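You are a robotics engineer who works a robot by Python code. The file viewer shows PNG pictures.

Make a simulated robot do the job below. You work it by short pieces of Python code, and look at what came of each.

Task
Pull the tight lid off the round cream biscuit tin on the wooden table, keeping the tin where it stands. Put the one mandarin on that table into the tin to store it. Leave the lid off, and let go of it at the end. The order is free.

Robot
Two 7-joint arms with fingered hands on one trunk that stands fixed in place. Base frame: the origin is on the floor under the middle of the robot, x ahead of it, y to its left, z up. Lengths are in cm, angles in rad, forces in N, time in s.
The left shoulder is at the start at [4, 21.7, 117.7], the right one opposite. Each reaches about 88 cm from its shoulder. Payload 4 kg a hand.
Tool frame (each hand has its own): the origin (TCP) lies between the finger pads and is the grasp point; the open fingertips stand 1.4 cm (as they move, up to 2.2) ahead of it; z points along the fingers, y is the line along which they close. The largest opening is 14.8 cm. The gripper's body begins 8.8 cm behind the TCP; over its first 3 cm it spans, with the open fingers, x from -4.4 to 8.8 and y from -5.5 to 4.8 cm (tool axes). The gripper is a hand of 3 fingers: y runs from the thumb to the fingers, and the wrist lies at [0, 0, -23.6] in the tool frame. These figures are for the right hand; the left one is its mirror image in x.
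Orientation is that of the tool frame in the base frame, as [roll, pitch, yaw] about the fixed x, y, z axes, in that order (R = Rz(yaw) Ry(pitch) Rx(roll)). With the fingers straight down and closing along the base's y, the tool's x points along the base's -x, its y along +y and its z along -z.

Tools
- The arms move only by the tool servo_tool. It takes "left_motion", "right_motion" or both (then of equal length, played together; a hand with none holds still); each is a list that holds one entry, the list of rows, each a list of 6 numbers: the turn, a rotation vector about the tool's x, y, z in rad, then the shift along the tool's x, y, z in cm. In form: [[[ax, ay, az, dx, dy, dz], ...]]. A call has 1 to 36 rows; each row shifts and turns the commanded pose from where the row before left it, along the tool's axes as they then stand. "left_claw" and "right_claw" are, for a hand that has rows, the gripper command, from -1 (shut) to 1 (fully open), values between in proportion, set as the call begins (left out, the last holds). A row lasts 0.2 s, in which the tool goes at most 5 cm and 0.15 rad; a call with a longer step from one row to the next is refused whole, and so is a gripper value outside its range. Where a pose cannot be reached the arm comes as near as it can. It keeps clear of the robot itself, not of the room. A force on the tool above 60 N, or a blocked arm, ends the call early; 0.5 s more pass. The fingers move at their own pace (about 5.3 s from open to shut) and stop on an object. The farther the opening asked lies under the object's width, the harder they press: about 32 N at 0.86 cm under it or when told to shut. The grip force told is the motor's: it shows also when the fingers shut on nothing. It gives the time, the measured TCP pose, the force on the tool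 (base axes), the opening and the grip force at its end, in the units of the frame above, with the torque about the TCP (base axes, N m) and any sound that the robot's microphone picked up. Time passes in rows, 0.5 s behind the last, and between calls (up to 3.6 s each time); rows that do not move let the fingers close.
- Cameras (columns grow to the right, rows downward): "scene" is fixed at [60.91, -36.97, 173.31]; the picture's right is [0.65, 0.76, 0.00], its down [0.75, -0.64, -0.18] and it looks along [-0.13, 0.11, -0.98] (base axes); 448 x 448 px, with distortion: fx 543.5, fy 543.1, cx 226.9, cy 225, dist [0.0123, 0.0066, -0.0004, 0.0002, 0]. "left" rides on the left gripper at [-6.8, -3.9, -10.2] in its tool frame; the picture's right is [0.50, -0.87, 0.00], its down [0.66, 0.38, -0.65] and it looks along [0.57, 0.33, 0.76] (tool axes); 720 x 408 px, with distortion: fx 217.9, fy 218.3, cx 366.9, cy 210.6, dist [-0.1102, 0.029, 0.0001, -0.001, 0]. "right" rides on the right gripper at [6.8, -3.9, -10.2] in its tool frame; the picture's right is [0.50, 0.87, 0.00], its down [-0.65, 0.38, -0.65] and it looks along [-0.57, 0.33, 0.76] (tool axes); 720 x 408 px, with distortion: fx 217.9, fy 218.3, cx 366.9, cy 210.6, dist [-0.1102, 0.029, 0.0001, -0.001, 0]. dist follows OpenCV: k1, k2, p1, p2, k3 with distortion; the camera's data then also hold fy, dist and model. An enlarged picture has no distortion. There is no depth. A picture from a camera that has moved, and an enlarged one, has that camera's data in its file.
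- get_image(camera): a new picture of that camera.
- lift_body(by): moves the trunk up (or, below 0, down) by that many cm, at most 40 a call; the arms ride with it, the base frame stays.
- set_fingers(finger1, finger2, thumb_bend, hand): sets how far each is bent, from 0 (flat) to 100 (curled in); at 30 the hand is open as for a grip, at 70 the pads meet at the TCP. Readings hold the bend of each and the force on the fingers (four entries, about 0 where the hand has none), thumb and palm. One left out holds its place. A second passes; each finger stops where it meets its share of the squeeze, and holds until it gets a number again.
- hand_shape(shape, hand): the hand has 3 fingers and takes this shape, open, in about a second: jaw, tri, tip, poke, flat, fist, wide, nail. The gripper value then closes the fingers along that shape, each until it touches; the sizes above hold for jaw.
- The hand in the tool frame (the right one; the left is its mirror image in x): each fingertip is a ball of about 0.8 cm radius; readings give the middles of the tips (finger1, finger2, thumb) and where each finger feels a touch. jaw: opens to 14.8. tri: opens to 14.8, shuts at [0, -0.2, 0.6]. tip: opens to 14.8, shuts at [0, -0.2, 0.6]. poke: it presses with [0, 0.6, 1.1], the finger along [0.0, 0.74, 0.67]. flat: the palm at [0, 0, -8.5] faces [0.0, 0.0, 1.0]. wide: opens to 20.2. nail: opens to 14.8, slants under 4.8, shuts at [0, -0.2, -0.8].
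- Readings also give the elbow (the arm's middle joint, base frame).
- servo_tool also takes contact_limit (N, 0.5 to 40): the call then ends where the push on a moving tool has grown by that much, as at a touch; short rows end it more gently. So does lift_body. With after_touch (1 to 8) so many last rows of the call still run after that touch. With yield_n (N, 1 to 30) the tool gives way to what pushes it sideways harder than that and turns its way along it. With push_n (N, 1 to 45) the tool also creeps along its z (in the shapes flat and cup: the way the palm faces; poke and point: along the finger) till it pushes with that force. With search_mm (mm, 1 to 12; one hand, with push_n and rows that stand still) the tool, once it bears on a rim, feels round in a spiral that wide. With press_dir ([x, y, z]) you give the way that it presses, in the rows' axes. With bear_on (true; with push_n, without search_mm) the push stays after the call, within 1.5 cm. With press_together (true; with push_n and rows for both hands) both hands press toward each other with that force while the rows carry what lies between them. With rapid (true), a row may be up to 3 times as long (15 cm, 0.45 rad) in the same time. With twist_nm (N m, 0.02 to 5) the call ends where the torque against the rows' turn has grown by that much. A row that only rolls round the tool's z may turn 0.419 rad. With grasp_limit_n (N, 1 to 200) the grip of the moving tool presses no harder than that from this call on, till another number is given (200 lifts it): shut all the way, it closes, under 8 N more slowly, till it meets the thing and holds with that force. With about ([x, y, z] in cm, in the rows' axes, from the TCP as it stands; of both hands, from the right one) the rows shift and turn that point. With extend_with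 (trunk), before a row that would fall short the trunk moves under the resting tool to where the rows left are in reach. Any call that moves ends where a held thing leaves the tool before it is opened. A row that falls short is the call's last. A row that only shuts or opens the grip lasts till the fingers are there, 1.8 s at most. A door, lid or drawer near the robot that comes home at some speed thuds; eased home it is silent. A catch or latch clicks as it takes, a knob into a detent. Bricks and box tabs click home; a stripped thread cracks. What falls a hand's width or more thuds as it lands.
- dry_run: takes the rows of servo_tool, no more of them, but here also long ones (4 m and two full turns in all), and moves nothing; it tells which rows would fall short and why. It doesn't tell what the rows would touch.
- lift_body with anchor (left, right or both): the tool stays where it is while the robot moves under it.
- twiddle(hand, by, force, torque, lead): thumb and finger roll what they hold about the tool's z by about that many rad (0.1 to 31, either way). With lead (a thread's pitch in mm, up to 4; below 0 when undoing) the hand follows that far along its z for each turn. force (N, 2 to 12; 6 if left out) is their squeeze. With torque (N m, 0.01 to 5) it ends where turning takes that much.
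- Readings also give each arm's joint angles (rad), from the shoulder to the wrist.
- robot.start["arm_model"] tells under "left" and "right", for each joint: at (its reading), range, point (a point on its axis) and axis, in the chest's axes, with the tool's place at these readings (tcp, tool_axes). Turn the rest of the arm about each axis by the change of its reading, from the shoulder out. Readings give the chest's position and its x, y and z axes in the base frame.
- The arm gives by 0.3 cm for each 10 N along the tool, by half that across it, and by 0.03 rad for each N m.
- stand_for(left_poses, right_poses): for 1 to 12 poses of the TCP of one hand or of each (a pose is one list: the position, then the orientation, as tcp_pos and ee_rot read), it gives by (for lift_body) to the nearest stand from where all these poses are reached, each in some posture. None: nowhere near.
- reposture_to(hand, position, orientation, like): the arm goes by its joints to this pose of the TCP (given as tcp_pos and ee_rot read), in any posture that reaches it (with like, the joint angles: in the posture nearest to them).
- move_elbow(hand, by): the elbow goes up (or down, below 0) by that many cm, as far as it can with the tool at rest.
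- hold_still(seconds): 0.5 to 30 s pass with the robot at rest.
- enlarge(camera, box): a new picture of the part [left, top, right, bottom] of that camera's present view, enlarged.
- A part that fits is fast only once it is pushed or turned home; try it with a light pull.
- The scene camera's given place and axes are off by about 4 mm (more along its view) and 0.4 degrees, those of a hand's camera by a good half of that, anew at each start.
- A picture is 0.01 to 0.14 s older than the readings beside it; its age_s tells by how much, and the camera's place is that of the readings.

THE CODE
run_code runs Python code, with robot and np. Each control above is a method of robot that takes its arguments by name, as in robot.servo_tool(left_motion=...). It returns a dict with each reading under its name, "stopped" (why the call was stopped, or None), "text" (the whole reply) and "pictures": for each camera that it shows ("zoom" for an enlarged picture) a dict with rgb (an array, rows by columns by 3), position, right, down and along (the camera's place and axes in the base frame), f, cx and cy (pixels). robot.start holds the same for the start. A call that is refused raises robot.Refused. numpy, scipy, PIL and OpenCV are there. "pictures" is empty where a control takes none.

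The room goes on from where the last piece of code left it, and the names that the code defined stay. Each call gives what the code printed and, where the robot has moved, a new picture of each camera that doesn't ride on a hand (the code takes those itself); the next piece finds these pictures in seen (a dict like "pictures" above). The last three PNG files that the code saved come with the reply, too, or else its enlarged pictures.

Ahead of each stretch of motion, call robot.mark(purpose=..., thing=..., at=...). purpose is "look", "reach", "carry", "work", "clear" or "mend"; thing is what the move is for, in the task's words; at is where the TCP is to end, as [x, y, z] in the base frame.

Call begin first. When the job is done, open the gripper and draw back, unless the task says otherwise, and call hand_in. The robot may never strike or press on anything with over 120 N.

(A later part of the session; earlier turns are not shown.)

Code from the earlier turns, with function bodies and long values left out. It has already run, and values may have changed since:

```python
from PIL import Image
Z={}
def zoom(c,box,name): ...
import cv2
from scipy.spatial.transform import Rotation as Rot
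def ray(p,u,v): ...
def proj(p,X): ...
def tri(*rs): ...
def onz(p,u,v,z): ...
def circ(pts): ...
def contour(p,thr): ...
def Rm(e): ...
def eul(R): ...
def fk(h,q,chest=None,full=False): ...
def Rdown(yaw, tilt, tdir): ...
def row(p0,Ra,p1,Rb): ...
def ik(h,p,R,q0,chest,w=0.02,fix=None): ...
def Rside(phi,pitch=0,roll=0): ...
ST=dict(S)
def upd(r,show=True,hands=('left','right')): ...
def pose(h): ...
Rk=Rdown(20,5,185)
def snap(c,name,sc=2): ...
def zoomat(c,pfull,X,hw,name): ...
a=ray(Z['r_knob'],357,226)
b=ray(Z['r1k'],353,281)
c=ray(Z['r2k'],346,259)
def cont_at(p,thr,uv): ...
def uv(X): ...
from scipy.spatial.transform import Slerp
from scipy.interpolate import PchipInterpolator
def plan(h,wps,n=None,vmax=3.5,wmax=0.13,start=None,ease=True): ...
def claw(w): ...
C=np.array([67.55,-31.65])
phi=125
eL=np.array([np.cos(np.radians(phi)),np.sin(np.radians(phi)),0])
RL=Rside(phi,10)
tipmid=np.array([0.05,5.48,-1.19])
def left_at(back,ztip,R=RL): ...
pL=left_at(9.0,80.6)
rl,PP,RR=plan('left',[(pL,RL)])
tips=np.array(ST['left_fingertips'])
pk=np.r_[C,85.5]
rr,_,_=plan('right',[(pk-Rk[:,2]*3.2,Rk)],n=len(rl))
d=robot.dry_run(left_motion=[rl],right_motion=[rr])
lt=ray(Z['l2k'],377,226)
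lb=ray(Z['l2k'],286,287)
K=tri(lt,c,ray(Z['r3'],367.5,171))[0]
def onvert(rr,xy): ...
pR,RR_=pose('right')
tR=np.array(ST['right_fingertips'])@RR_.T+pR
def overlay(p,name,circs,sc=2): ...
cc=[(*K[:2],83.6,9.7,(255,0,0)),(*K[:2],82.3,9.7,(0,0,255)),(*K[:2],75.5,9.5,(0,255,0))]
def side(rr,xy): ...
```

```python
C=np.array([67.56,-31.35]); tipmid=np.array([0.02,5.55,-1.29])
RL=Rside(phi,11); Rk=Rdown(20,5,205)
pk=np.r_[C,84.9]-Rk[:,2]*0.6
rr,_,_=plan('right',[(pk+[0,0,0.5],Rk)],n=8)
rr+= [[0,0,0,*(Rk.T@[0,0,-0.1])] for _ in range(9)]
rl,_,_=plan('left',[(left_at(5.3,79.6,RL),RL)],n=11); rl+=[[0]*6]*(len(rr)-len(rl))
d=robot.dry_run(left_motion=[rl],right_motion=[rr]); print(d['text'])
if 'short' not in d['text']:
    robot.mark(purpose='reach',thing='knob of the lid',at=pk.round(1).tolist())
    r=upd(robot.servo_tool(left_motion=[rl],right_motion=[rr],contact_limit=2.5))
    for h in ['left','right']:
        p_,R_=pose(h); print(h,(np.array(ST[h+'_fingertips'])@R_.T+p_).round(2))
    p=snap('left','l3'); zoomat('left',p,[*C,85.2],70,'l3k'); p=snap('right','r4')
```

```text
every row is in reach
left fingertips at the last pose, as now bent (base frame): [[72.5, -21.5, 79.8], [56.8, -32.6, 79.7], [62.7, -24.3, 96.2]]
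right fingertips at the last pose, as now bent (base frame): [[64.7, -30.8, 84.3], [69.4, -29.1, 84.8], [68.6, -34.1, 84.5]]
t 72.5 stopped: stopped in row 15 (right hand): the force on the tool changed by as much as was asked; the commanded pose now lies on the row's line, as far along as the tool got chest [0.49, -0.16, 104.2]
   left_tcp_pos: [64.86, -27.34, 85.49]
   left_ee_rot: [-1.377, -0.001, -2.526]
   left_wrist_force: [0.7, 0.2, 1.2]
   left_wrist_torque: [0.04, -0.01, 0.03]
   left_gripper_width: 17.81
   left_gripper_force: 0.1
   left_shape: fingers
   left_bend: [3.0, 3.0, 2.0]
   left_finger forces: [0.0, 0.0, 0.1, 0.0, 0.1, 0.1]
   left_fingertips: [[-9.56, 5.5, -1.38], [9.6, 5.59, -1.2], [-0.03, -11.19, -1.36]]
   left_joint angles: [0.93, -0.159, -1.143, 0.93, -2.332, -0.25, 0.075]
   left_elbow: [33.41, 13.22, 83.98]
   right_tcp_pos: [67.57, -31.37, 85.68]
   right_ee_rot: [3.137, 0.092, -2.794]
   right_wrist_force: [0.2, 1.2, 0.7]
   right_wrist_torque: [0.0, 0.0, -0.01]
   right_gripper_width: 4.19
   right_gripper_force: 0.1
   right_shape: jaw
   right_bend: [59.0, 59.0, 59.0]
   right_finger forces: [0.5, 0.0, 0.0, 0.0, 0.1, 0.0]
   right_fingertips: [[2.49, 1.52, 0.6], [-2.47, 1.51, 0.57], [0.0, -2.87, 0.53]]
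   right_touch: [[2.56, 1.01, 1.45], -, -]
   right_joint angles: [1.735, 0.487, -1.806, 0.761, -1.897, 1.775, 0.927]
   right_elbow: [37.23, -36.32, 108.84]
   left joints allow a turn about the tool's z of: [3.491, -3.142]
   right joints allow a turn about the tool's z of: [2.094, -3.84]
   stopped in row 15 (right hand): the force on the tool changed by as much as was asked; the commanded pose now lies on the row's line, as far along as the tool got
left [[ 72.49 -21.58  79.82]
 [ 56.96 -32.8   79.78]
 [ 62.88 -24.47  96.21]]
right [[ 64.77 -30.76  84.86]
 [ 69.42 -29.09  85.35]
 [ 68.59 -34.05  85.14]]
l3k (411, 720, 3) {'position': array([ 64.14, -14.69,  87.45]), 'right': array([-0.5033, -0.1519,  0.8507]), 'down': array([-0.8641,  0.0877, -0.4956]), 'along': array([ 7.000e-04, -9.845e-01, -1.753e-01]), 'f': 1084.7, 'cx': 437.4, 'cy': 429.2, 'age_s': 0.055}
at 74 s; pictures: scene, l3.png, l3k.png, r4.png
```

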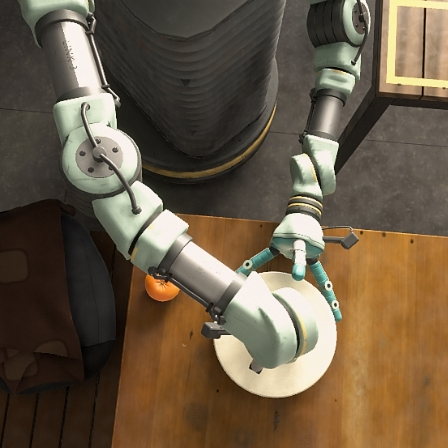

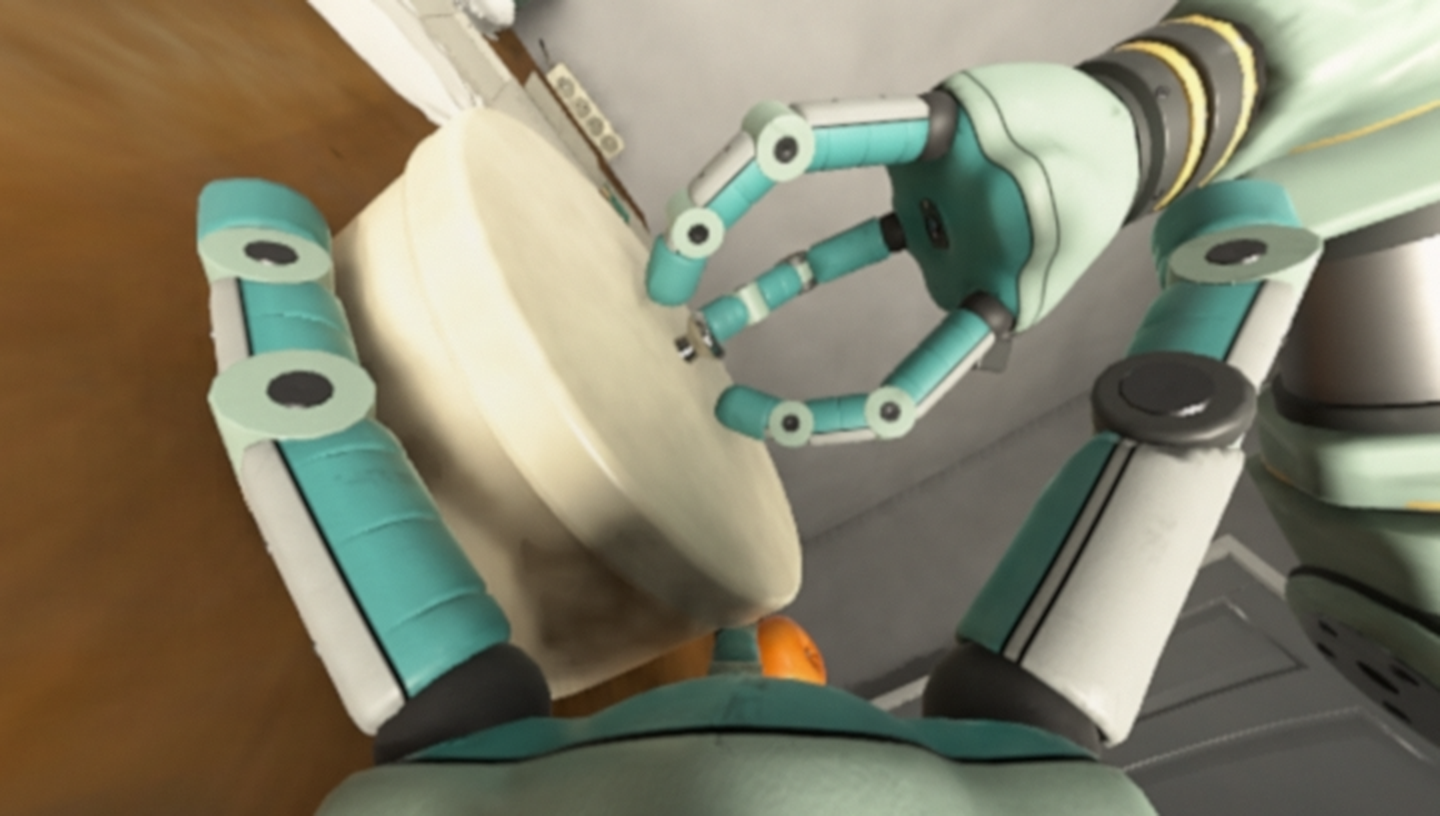

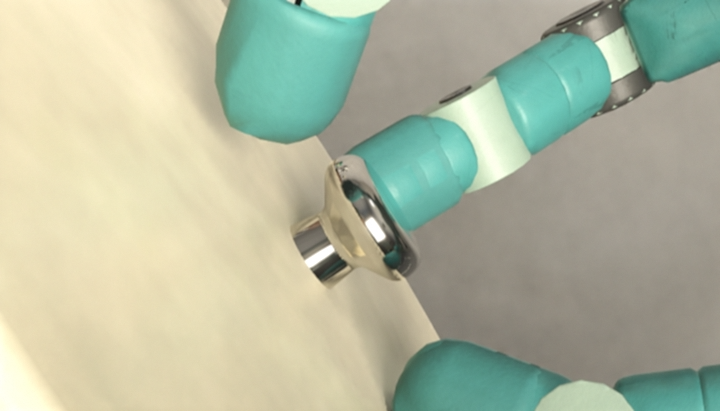

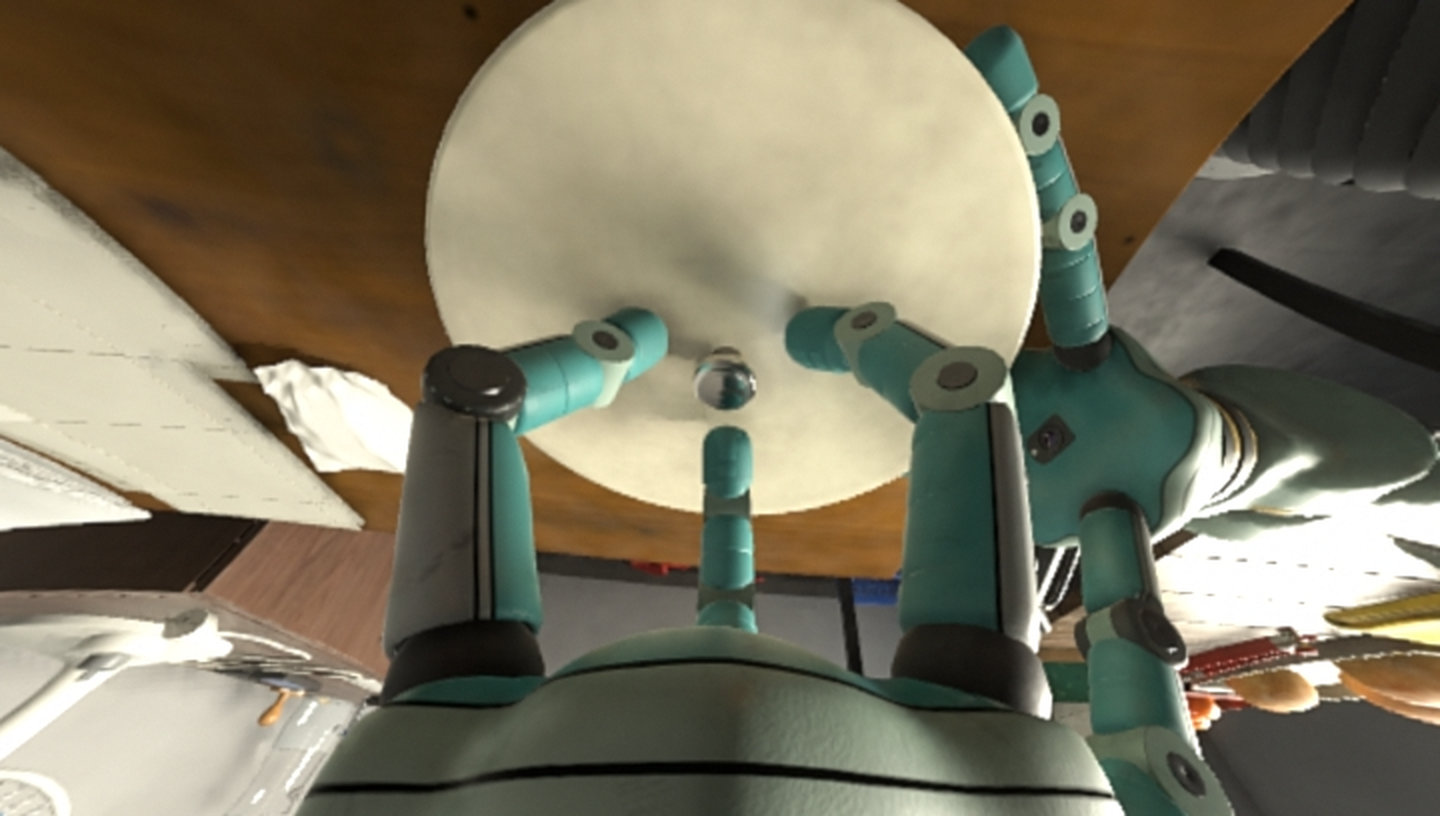

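```python
def sh(h,d): return [0,0,0,*(pose(h)[1].T@np.array(d,float)).tolist()]
def tipsb(h):
    p_,R_=pose(h); return (np.array(ST[h+'_fingertips'])@R_.T+p_).round(2)
r=upd(robot.servo_tool(right_motion=[[sh('right',[0,0,-0.015])]*7+[[0]*6]*2],right_claw=-1),hands=('right',))
print(tipsb('right'))
robot.mark(purpose='reach',thing='biscuit tin',at=left_at(4.4,79.7,RL).round(1).tolist())
r=upd(robot.servo_tool(left_motion=[[sh('left',-eL*0.12)]*11],contact_limit=3))
print(tipsb('left'),np.linalg.norm(tipsb('left')[:,:2]-C,axis=1))
p=snap('left','l4'); p=snap('right','r5')
```

```text
t 80.4 stopped: None chest [0.57, -0.19, 104.12]
   right_tcp_pos: [67.59, -31.46, 85.76]
   right_ee_rot: [3.139, 0.098, -2.794]
   right_wrist_force: [2.2, -2.2, 1.8]
   right_mean force: [1.67, -1.92, 2.29]
   right_wrist_torque: [-0.04, -0.07, 0.04]
   right_gripper_width: 1.55
   right_gripper_force: 32.0
   right_shape: jaw
   right_bend: [67.0, 66.0, 66.0]
   right_finger forces: [26.5, 28.5, 0.0, 0.0, 31.1, 0.0]
   right_fingertips: [[1.36, 0.72, 0.56], [-1.3, 0.87, 0.54], [0.06, -1.36, 0.5]]
   right_touch: [[0.74, 0.57, 0.57], [-1.06, 0.58, 0.73], [-0.07, -1.04, 0.69]]
   right_joint angles: [1.737, 0.494, -1.805, 0.77, -1.899, 1.768, 0.934]
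   right_elbow: [36.89, -36.79, 109.07]
   right joints allow a turn about the tool's z of: [2.094, -3.84]
[[ 66.12 -31.22  85.07]
 [ 68.56 -30.18  85.35]
 [ 68.04 -32.74  85.25]]
t 83.7 stopped: stopped in row 11 (left hand): the force on the tool changed by as much as was asked; the commanded pose now lies on the row's line, as far along as the tool got chest [0.55, -0.2, 104.12]
   left_tcp_pos: [65.49, -28.15, 85.48]
   left_ee_rot: [-1.379, -0.001, -2.526]
   left_wrist_force: [-0.6, 0.2, -0.7]
   left_wrist_torque: [0.06, 0.0, -0.07]
   left_gripper_width: 18.03
   left_gripper_force: 0.8
   left_shape: fingers
   left_bend: [0.0, 3.0, 2.0]
   left_finger forces: [0.4, 1.8, 0.1, 0.0, 0.0, 0.0]
   left_fingertips: [[-9.81, 5.71, -1.51], [9.65, 5.44, -1.29], [-0.03, -11.19, -1.36]]
   left_touch: [[-6.58, 4.29, -4.39], [8.46, 5.24, -1.94], -]
   left_joint angles: [0.965, -0.192, -1.185, 0.845, -2.316, -0.302, 0.133]
   left_elbow: [33.66, 11.91, 84.88]
   right_tcp_pos: [67.61, -31.44, 85.78]
   right_ee_rot: [3.141, 0.099, -2.791]
   right_wrist_force: [0.2, -1.0, -0.4]
   right_wrist_torque: [-0.04, -0.05, 0.07]
   right_gripper_width: 1.54
   right_gripper_force: 32.0
   right_shape: jaw
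   right_bend: [67.0, 66.0, 66.0]
   right_finger forces: [26.7, 26.6, 0.0, 0.0, 29.0, 0.0]
   right_fingertips: [[1.36, 0.72, 0.56], [-1.3, 0.76, 0.45], [0.06, -1.36, 0.5]]
   right_touch: [[0.83, 0.63, 0.61], [-0.98, 0.64, 0.78], [0.02, -1.05, 0.73]]
   right_joint angles: [1.737, 0.492, -1.805, 0.768, -1.899, 1.768, 0.93]
   right_elbow: [36.84, -36.33, 109.18]
   left joints allow a turn about the tool's z of: [3.491, -2.967]
   stopped in row 11 (left hand): the force on the tool changed by as much as was asked; the commanded pose now lies on the row's line, as far along as the tool got
[[ 73.27 -22.17  79.58]
 [ 57.47 -33.54  79.9 ]
 [ 63.52 -25.29  96.21]] [10.81094353 10.32493099  7.28321358]
at 85 s; pictures: scene, l4.png, r5.png
```

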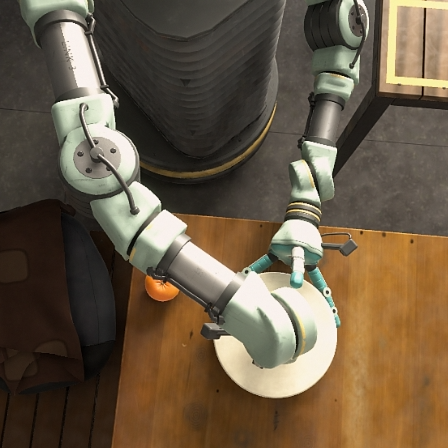

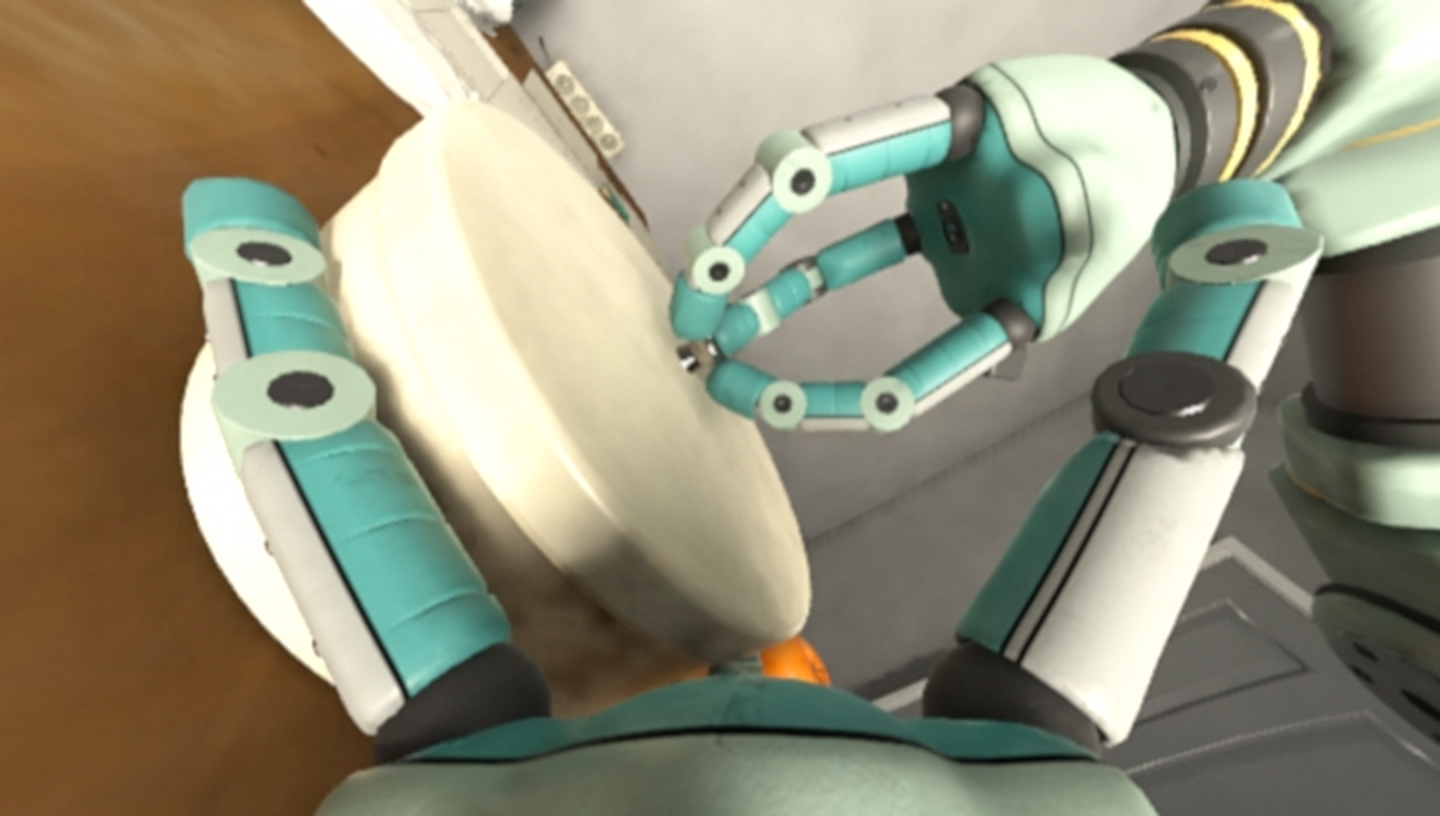

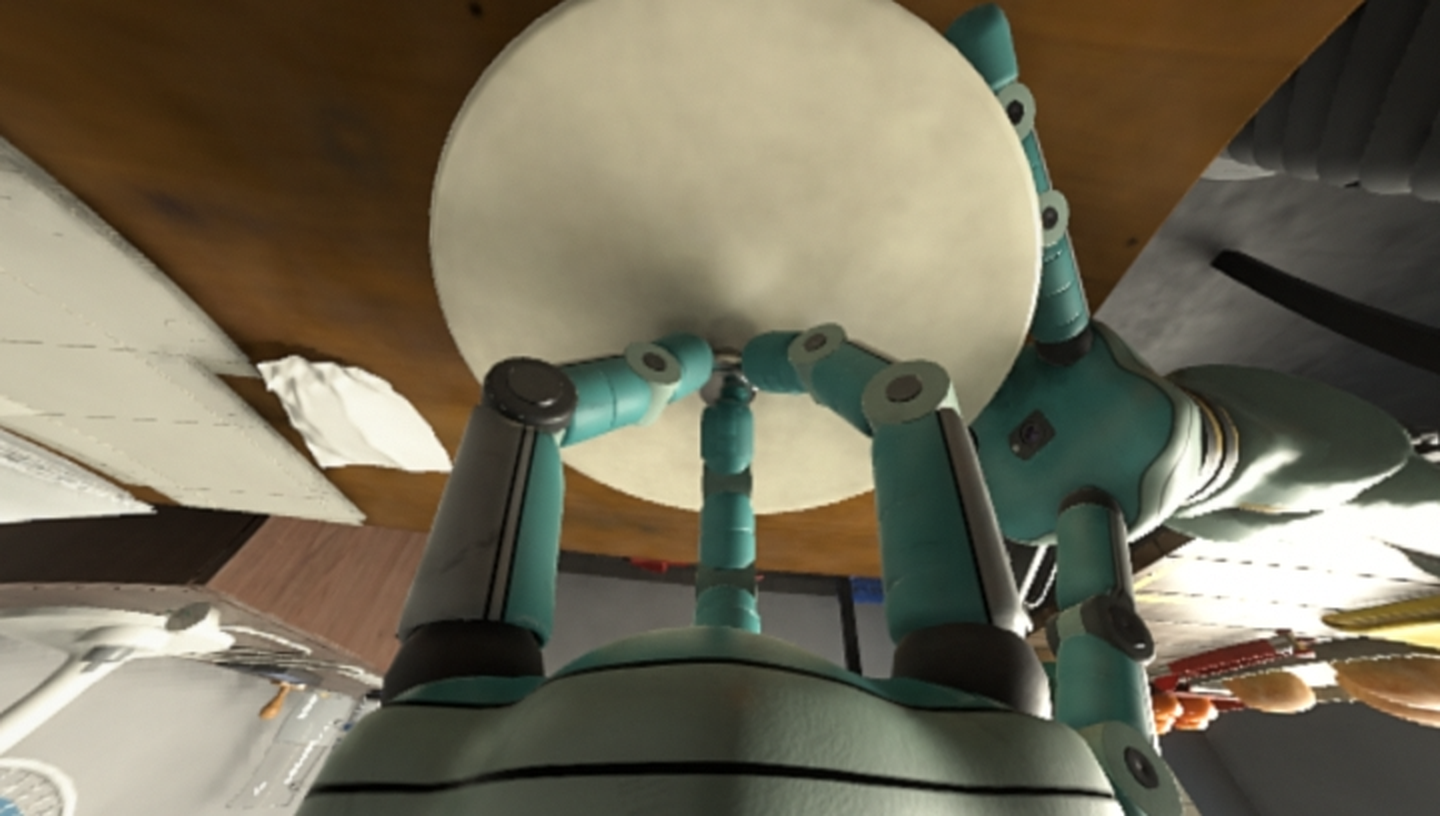

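```python
robot.mark(purpose='work',thing='biscuit tin',at=ST['left_tcp_pos'])
r=upd(robot.set_fingers(finger1=15,finger2=15,hand='left'))
print(tipsb('left'),np.linalg.norm(tipsb('left')[:,:2]-C,axis=1))
p=snap('left','l5'); p=snap('right','r6')
```

```text
t 85.9 stopped: None chest [0.52, -0.16, 104.13]
   left_tcp_pos: [65.34, -28.04, 85.19]
   left_ee_rot: [-1.386, -0.005, -2.531]
   left_wrist_force: [-4.2, 2.9, -0.4]
   left_mean force: [-2.84, 1.57, 0.08]
   left_wrist_torque: [0.15, 0.18, -0.1]
   left_gripper_width: 17.46
   left_gripper_force: 10.7
   left_shape: fingers
   left_bend: [6.0, 9.0, 2.0]
   left_finger forces: [8.7, 12.2, 0.0, 0.0, 0.0, 0.1]
   left_fingertips: [[-9.49, 5.19, -1.03], [9.22, 5.31, -0.88], [-0.03, -11.19, -1.36]]
   left_touch: [[-9.09, 5.18, -0.72], [8.32, 5.01, -1.69], -]
   left_joint angles: [0.963, -0.187, -1.185, 0.853, -2.316, -0.29, 0.129]
   left_elbow: [33.65, 11.85, 84.92]
   right_tcp_pos: [67.49, -31.47, 85.86]
   right_ee_rot: [-3.139, 0.101, -2.793]
   right_wrist_force: [3.7, -2.1, 5.5]
   right_mean force: [2.54, -1.64, 2.76]
   right_wrist_torque: [-0.08, -0.08, 0.06]
   right_gripper_width: 1.6
   right_gripper_force: 29.6
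   right_shape: jaw
   right_bend: [71.0, 67.0, 66.0]
   right_finger forces: [26.1, 26.7, 0.1, 0.0, 27.2, 0.1]
   right_fingertips: [[0.8, 0.52, 0.22], [-1.47, 0.54, 0.52], [0.0, -1.28, 0.45]]
   right_touch: [[0.49, 0.39, 0.71], [-1.04, 0.39, 0.7], [-0.11, -0.9, 0.64]]
   right_joint angles: [1.74, 0.494, -1.803, 0.771, -1.901, 1.766, 0.93]
   right_elbow: [37.27, -36.43, 109.49]
[[ 73.06 -22.57  79.85]
 [ 57.83 -33.43  79.85]
 [ 63.46 -25.21  95.94]] [10.3604247   9.94983919  7.3830617 ]
at 87 s; pictures: scene, l5.png, r6.png
```

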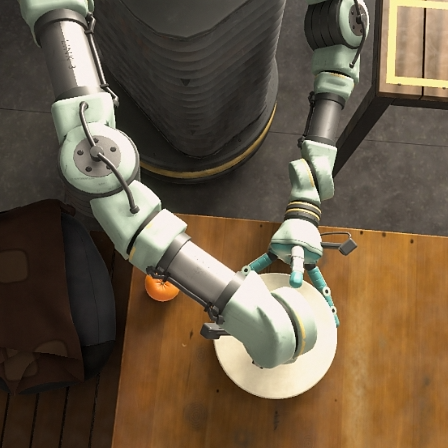

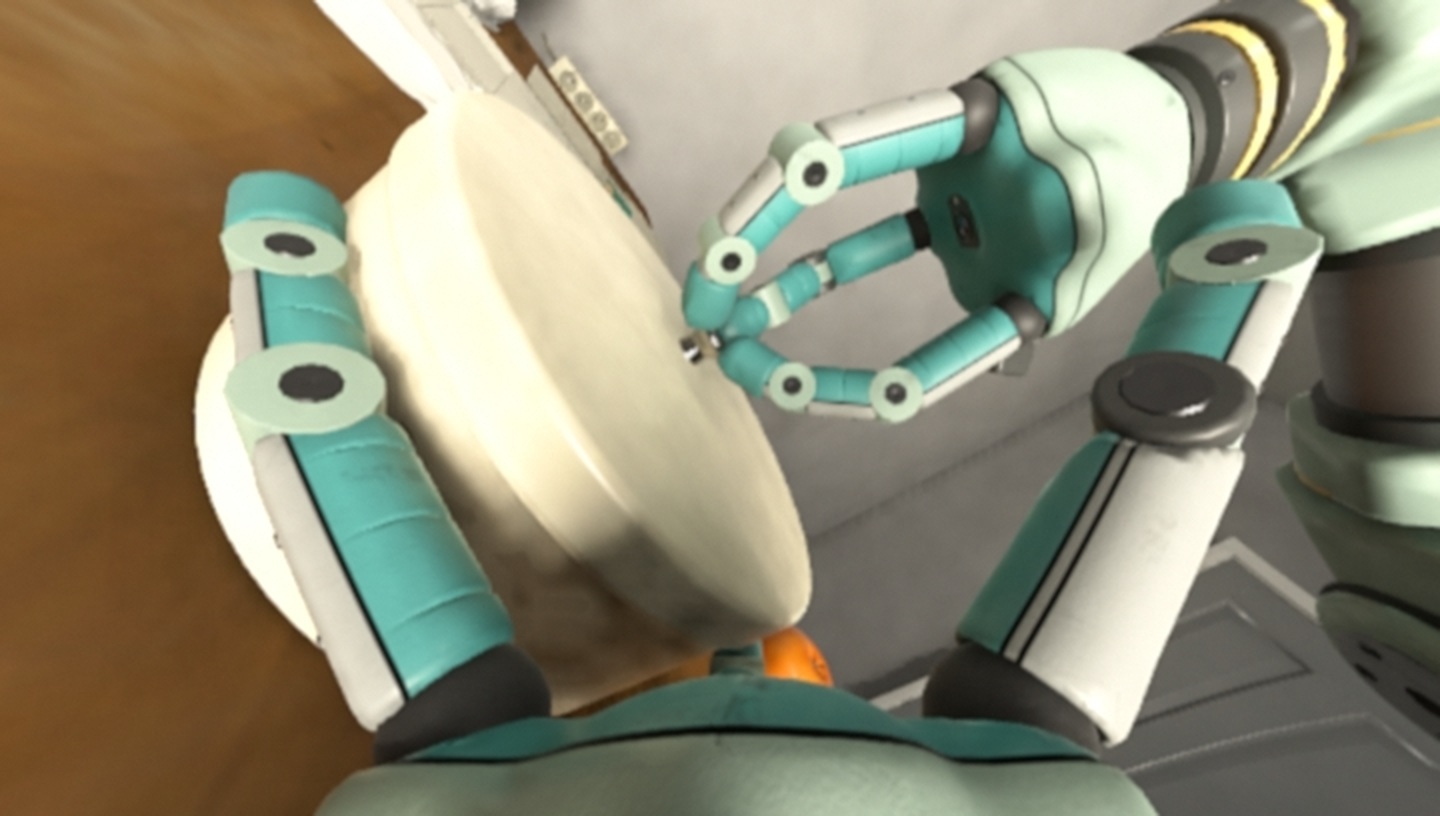

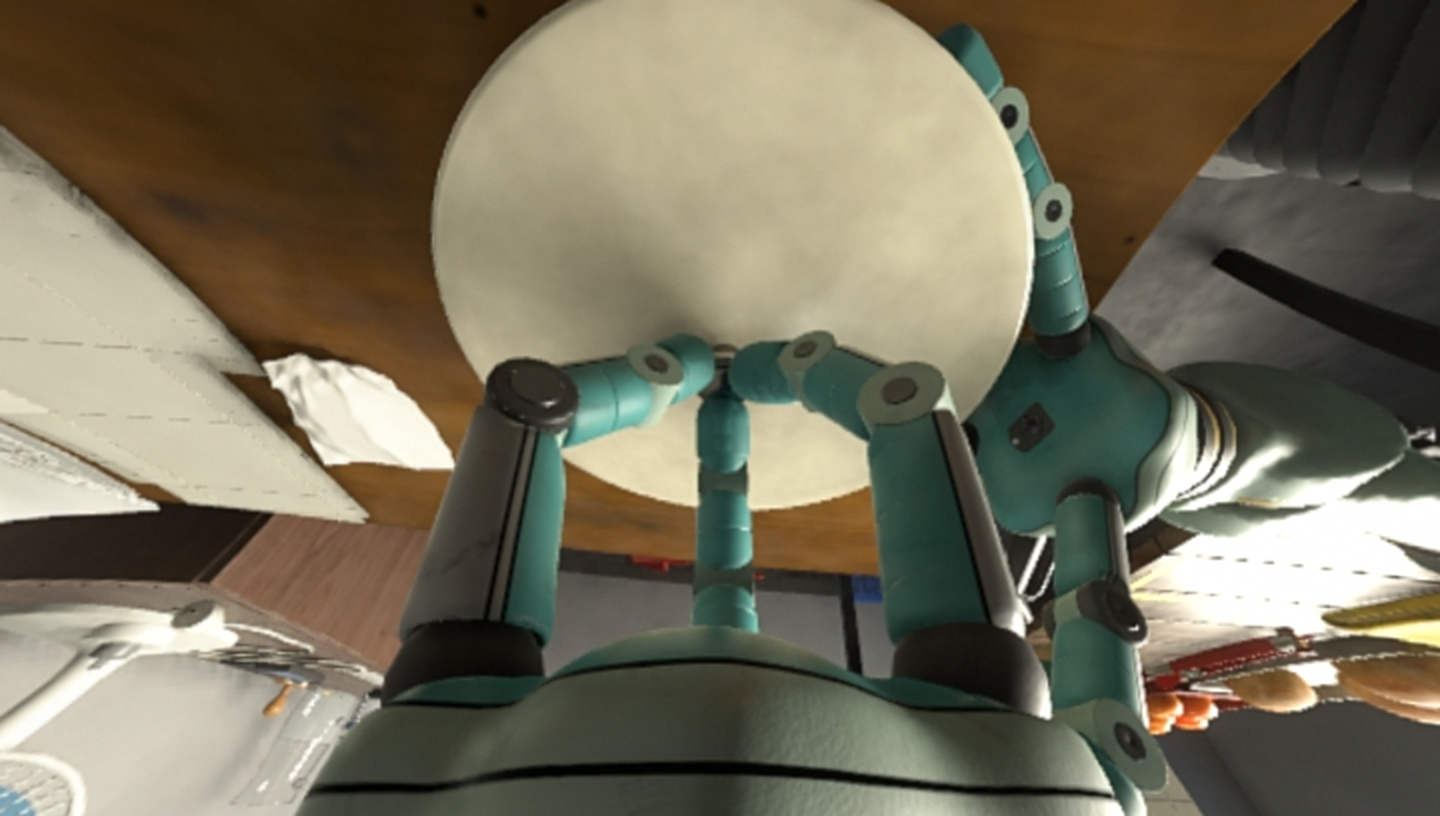

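```python
r=upd(robot.hold_still(seconds=0.5))
print(tipsb('right'))
zoomat('left',Z['l5'],[*C,85.2],55,'l5k'); zoomat('right',Z['r6'],[*C,85.2],60,'r6k')
```

```text
t 91.0 stopped: None chest [0.52, -0.14, 104.12]
   left_tcp_pos: [65.35, -28.04, 85.19]
   left_ee_rot: [-1.386, -0.005, -2.531]
   left_wrist_force: [-4.7, 2.7, 0.8]
   left_mean force: [-4.67, 2.19, -0.36]
   left_wrist_torque: [0.16, 0.15, -0.09]
   left_gripper_width: 17.46
   left_gripper_force: 11.1
   left_shape: fingers
   left_bend: [6.0, 9.0, 2.0]
   left_finger forces: [8.8, 12.3, 0.0, 0.0, 0.0, 0.0]
   left_fingertips: [[-9.49, 5.19, -1.03], [9.22, 5.31, -0.88], [-0.03, -11.19, -1.36]]
   left_touch: [[-9.1, 5.28, -0.76], [8.32, 5.05, -1.55], -]
   left_joint angles: [0.963, -0.188, -1.185, 0.853, -2.316, -0.29, 0.127]
   left_elbow: [33.65, 11.85, 84.92]
   right_tcp_pos: [67.67, -31.37, 86.17]
   right_ee_rot: [-3.141, 0.101, -2.794]
   right_wrist_force: [4.0, -1.4, 7.8]
   right_mean force: [4.08, -1.38, 7.98]
   right_wrist_torque: [-0.03, -0.03, 0.0]
   right_gripper_width: 1.44
   right_gripper_force: 5.3
   right_shape: jaw
   right_bend: [69.0, 66.0, 66.0]
   right_finger forces: [3.8, 6.1, 0.1, 0.0, 6.8, 0.1]
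   right_fingertips: [[1.15, 0.6, 0.35], [-1.37, 0.62, 0.62], [0.01, -1.49, 0.6]]
   right_touch: [[0.62, 0.4, 0.76], [-1.03, 0.4, 0.82], [-0.07, -1.02, 0.91]]
   right_joint angles: [1.74, 0.49, -1.805, 0.763, -1.899, 1.772, 0.927]
   right_elbow: [37.34, -36.32, 109.18]
[[ 66.42 -31.18  85.71]
 [ 68.8  -30.3   85.69]
 [ 68.23 -32.75  85.57]]
l5k (411, 720, 3) {'position': array([ 64.64, -15.49,  87.21]), 'right': array([-0.4981, -0.1555,  0.8531]), 'down': array([-0.8672,  0.0925, -0.4894]), 'along': array([-0.0028, -0.9835, -0.1808]), 'f': 1399.2, 'cx': 425.4, 'cy': 477.6, 'age_s': 0.031}
r6k (411, 720, 3) {'position': array([ 61.55, -37.75,  95.73]), 'right': array([-0.764 ,  0.6433, -0.0485]), 'down': array([0.422 , 0.5553, 0.7166]), 'along': array([ 0.488 ,  0.5271, -0.6958]), 'f': 1286.9, 'cx': 358.7, 'cy': 329.3, 'age_s': 0.052}
at 92 s; pictures: scene, l5k.png, r6k.png
```

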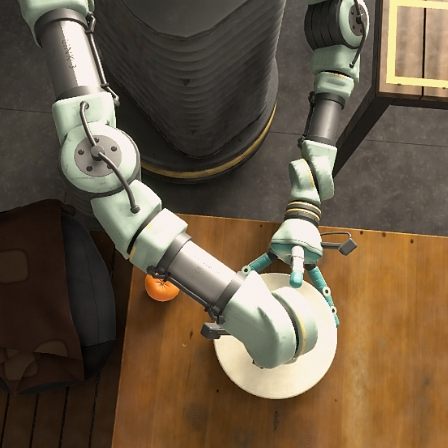

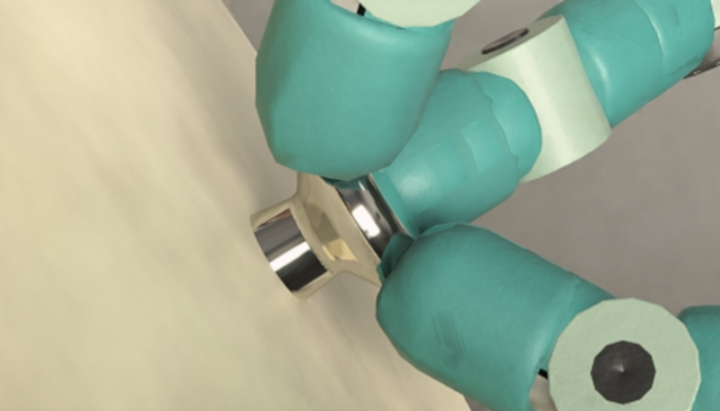

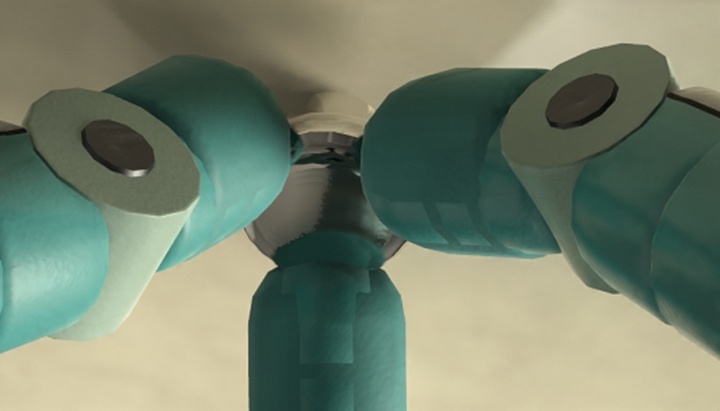

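```python
Rk=Rdown(20,2.5,185)
robot.mark(purpose='mend',thing='knob of the lid',at=[67.7,-31.45,84.6])
rr,_,_=plan('right',[([67.7,-31.45,87.4],Rk)],n=4)
r=upd(robot.servo_tool(right_motion=[[[0]*6]*2+rr],right_claw=claw(3.5)),show=False); print(r['stopped'])
r=upd(robot.hand_shape(shape='nail',hand='right'),show=False)
rr,_,_=plan('right',[([67.7,-31.45,86.5],Rk)],n=18)
r=upd(robot.servo_tool(right_motion=[rr+[[0]*6]*3],right_claw=claw(3.2)))
print(tipsb('right'),tipsb('left'))
p=snap('left','l6'); zoomat('left',p,[*C,85.4],70,'l6k'); p=snap('right','r7'); zoomat('right',p,[*C,85.2],70,'r7k')
```

```text
None
t 102.4 stopped: None chest [0.62, -0.19, 104.12]
   left_tcp_pos: [65.42, -28.12, 85.35]
   left_ee_rot: [-1.377, 0.002, -2.525]
   left_wrist_force: [-0.3, 0.2, 0.5]
   left_mean force: [-0.21, 0.66, -0.08]
   left_wrist_torque: [0.06, -0.03, 0.02]
   left_gripper_width: 17.18
   left_gripper_force: 8.0
   left_shape: fingers
   left_bend: [9.0, 14.0, 2.0]
   left_finger forces: [7.4, 7.7, 0.1, 0.0, 0.1, 0.0]
   left_fingertips: [[-9.37, 4.98, -0.81], [8.68, 5.13, -0.46], [-0.03, -11.19, -1.36]]
   left_touch: [[-8.81, 5.14, -0.5], [7.95, 5.0, -0.85], -]
   left_joint angles: [0.965, -0.194, -1.18, 0.846, -2.316, -0.298, 0.124]
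   left_elbow: [33.52, 11.86, 85.5]
   right_tcp_pos: [67.72, -31.55, 86.59]
   right_ee_rot: [-3.132, 0.04, -2.791]
   right_wrist_force: [0.7, 0.3, -0.9]
   right_mean force: [-0.14, -0.21, -0.05]
   right_wrist_torque: [-0.01, -0.02, -0.01]
   right_gripper_width: 3.07
   right_gripper_force: 0.0
   right_shape: nail
   right_bend: [67.0, 66.0, 55.0]
   right_finger forces: [0.0, 0.0, 0.0, 0.0, 0.0, 0.1]
   right_fingertips: [[2.01, 1.19, -0.81], [-2.0, 1.17, -0.78], [-0.03, -2.46, -0.78]]
   right_joint angles: [1.747, 0.403, -1.859, 0.595, -1.899, 1.866, 0.799]
   right_elbow: [38.46, -33.35, 109.5]
   right joints allow a turn about the tool's z of: [2.269, -3.665]
[[ 65.39 -31.13  87.31]
 [ 69.16 -29.77  87.44]
 [ 68.56 -33.85  87.39]] [[ 73.17 -22.83  80.33]
 [ 58.66 -33.57  80.21]
 [ 63.41 -25.27  96.07]]
l6k (411, 720, 3) {'position': array([ 64.85, -15.63,  87.55]), 'right': array([-0.5052, -0.1538,  0.8492]), 'down': array([-0.8631,  0.0864, -0.4978]), 'along': array([ 0.0032, -0.9843, -0.1763]), 'f': 1092.0, 'cx': 416.9, 'cy': 394.1, 'age_s': 0.036}
r7k (411, 720, 3) {'position': array([ 62.23, -37.59,  96.57]), 'right': array([-0.7654,  0.6429, -0.029 ]), 'down': array([0.4586, 0.5765, 0.6763]), 'along': array([ 0.4515,  0.5043, -0.736 ]), 'f': 1096.2, 'cx': 342.9, 'cy': 342.8, 'age_s': 0.023}
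at 104 s; pictures: scene, l6k.png, r7.png, r7k.png
```

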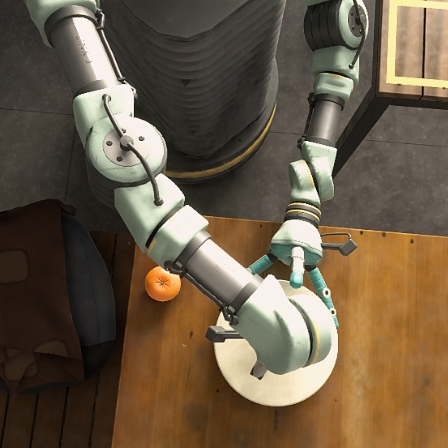

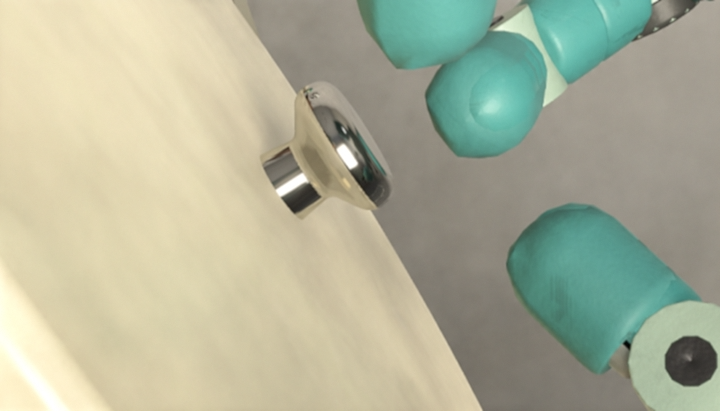

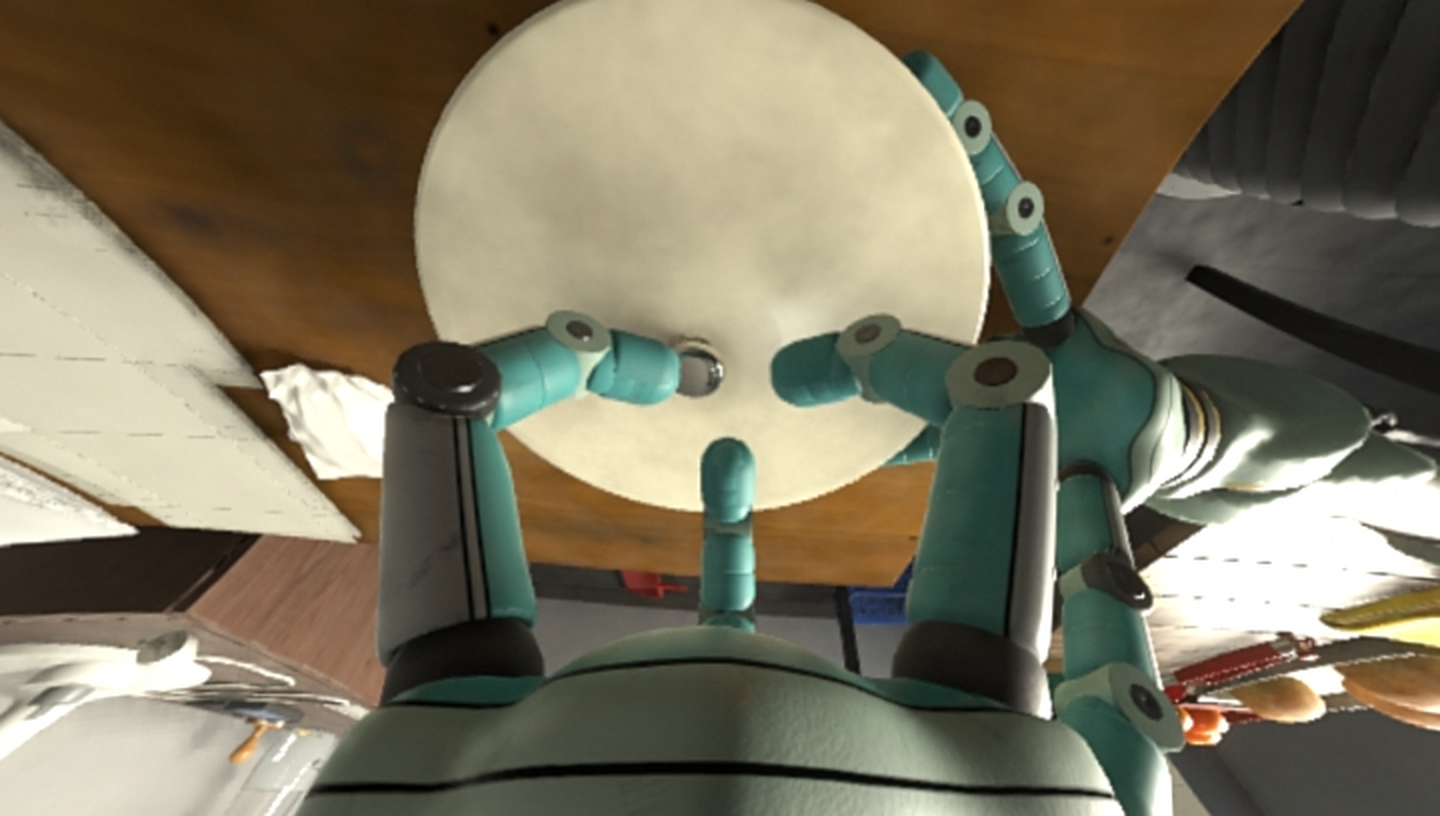

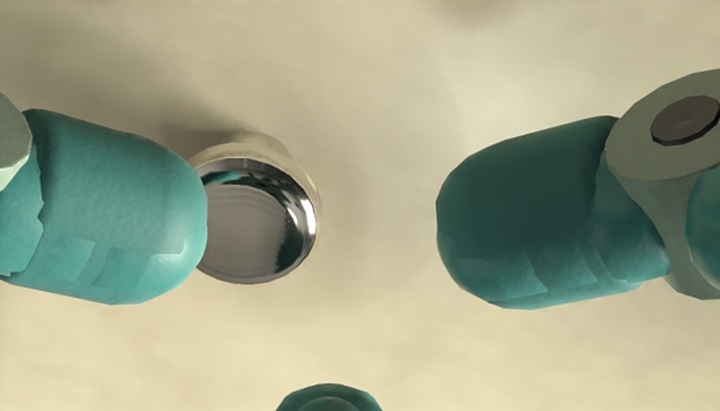

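```python
robot.mark(purpose='mend',thing='biscuit tin',at=[66.1,-29.0,85.4])
r=upd(robot.set_fingers(finger1=0,finger2=0,hand='left'),hands=('left',))
p=snap('left','l7'); zoomat('left',p,[68.4,-32.2,85.4],70,'l7k'); p=snap('right','r8'); zoomat('right',p,[68.4,-32.2,85.2],70,'r8k')
```

```text
t 105.8 stopped: None chest [0.58, -0.18, 104.12]
   left_tcp_pos: [65.38, -28.15, 85.56]
   left_ee_rot: [-1.375, -0.002, -2.526]
   left_wrist_force: [1.0, 0.9, 0.7]
   left_mean force: [-0.23, 0.1, -0.34]
   left_wrist_torque: [-0.02, -0.01, -0.02]
   left_gripper_width: 17.77
   left_gripper_force: 0.1
   left_shape: fingers
   left_bend: [3.0, 0.0, 2.0]
   left_finger forces: [0.0, 0.1, 0.0, 0.1, 0.0, 0.0]
   left_fingertips: [[-9.69, 5.4, -1.3], [9.74, 5.72, -1.22], [-0.03, -11.19, -1.36]]
   left_joint angles: [0.965, -0.194, -1.182, 0.845, -2.316, -0.3, 0.129]
   left_elbow: [33.52, 11.86, 85.5]
l7k (411, 720, 3) {'position': array([ 64.69, -15.54,  87.42]), 'right': array([-0.504 , -0.1526,  0.8501]), 'down': array([-0.8637,  0.0869, -0.4965]), 'along': array([ 0.0018, -0.9845, -0.1756]), 'f': 1082.9, 'cx': 432.1, 'cy': 449.0, 'age_s': 0.04}
r8k (411, 720, 3) {'position': array([ 62.21, -37.59,  96.58]), 'right': array([-0.7653,  0.6429, -0.0292]), 'down': array([0.4585, 0.5766, 0.6763]), 'along': array([ 0.4516,  0.5042, -0.736 ]), 'f': 1095.1, 'cx': 437.4, 'cy': 350.7, 'age_s': 0.044}
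at 108 s; pictures: scene, l7k.png, r8.png, r8k.png
```

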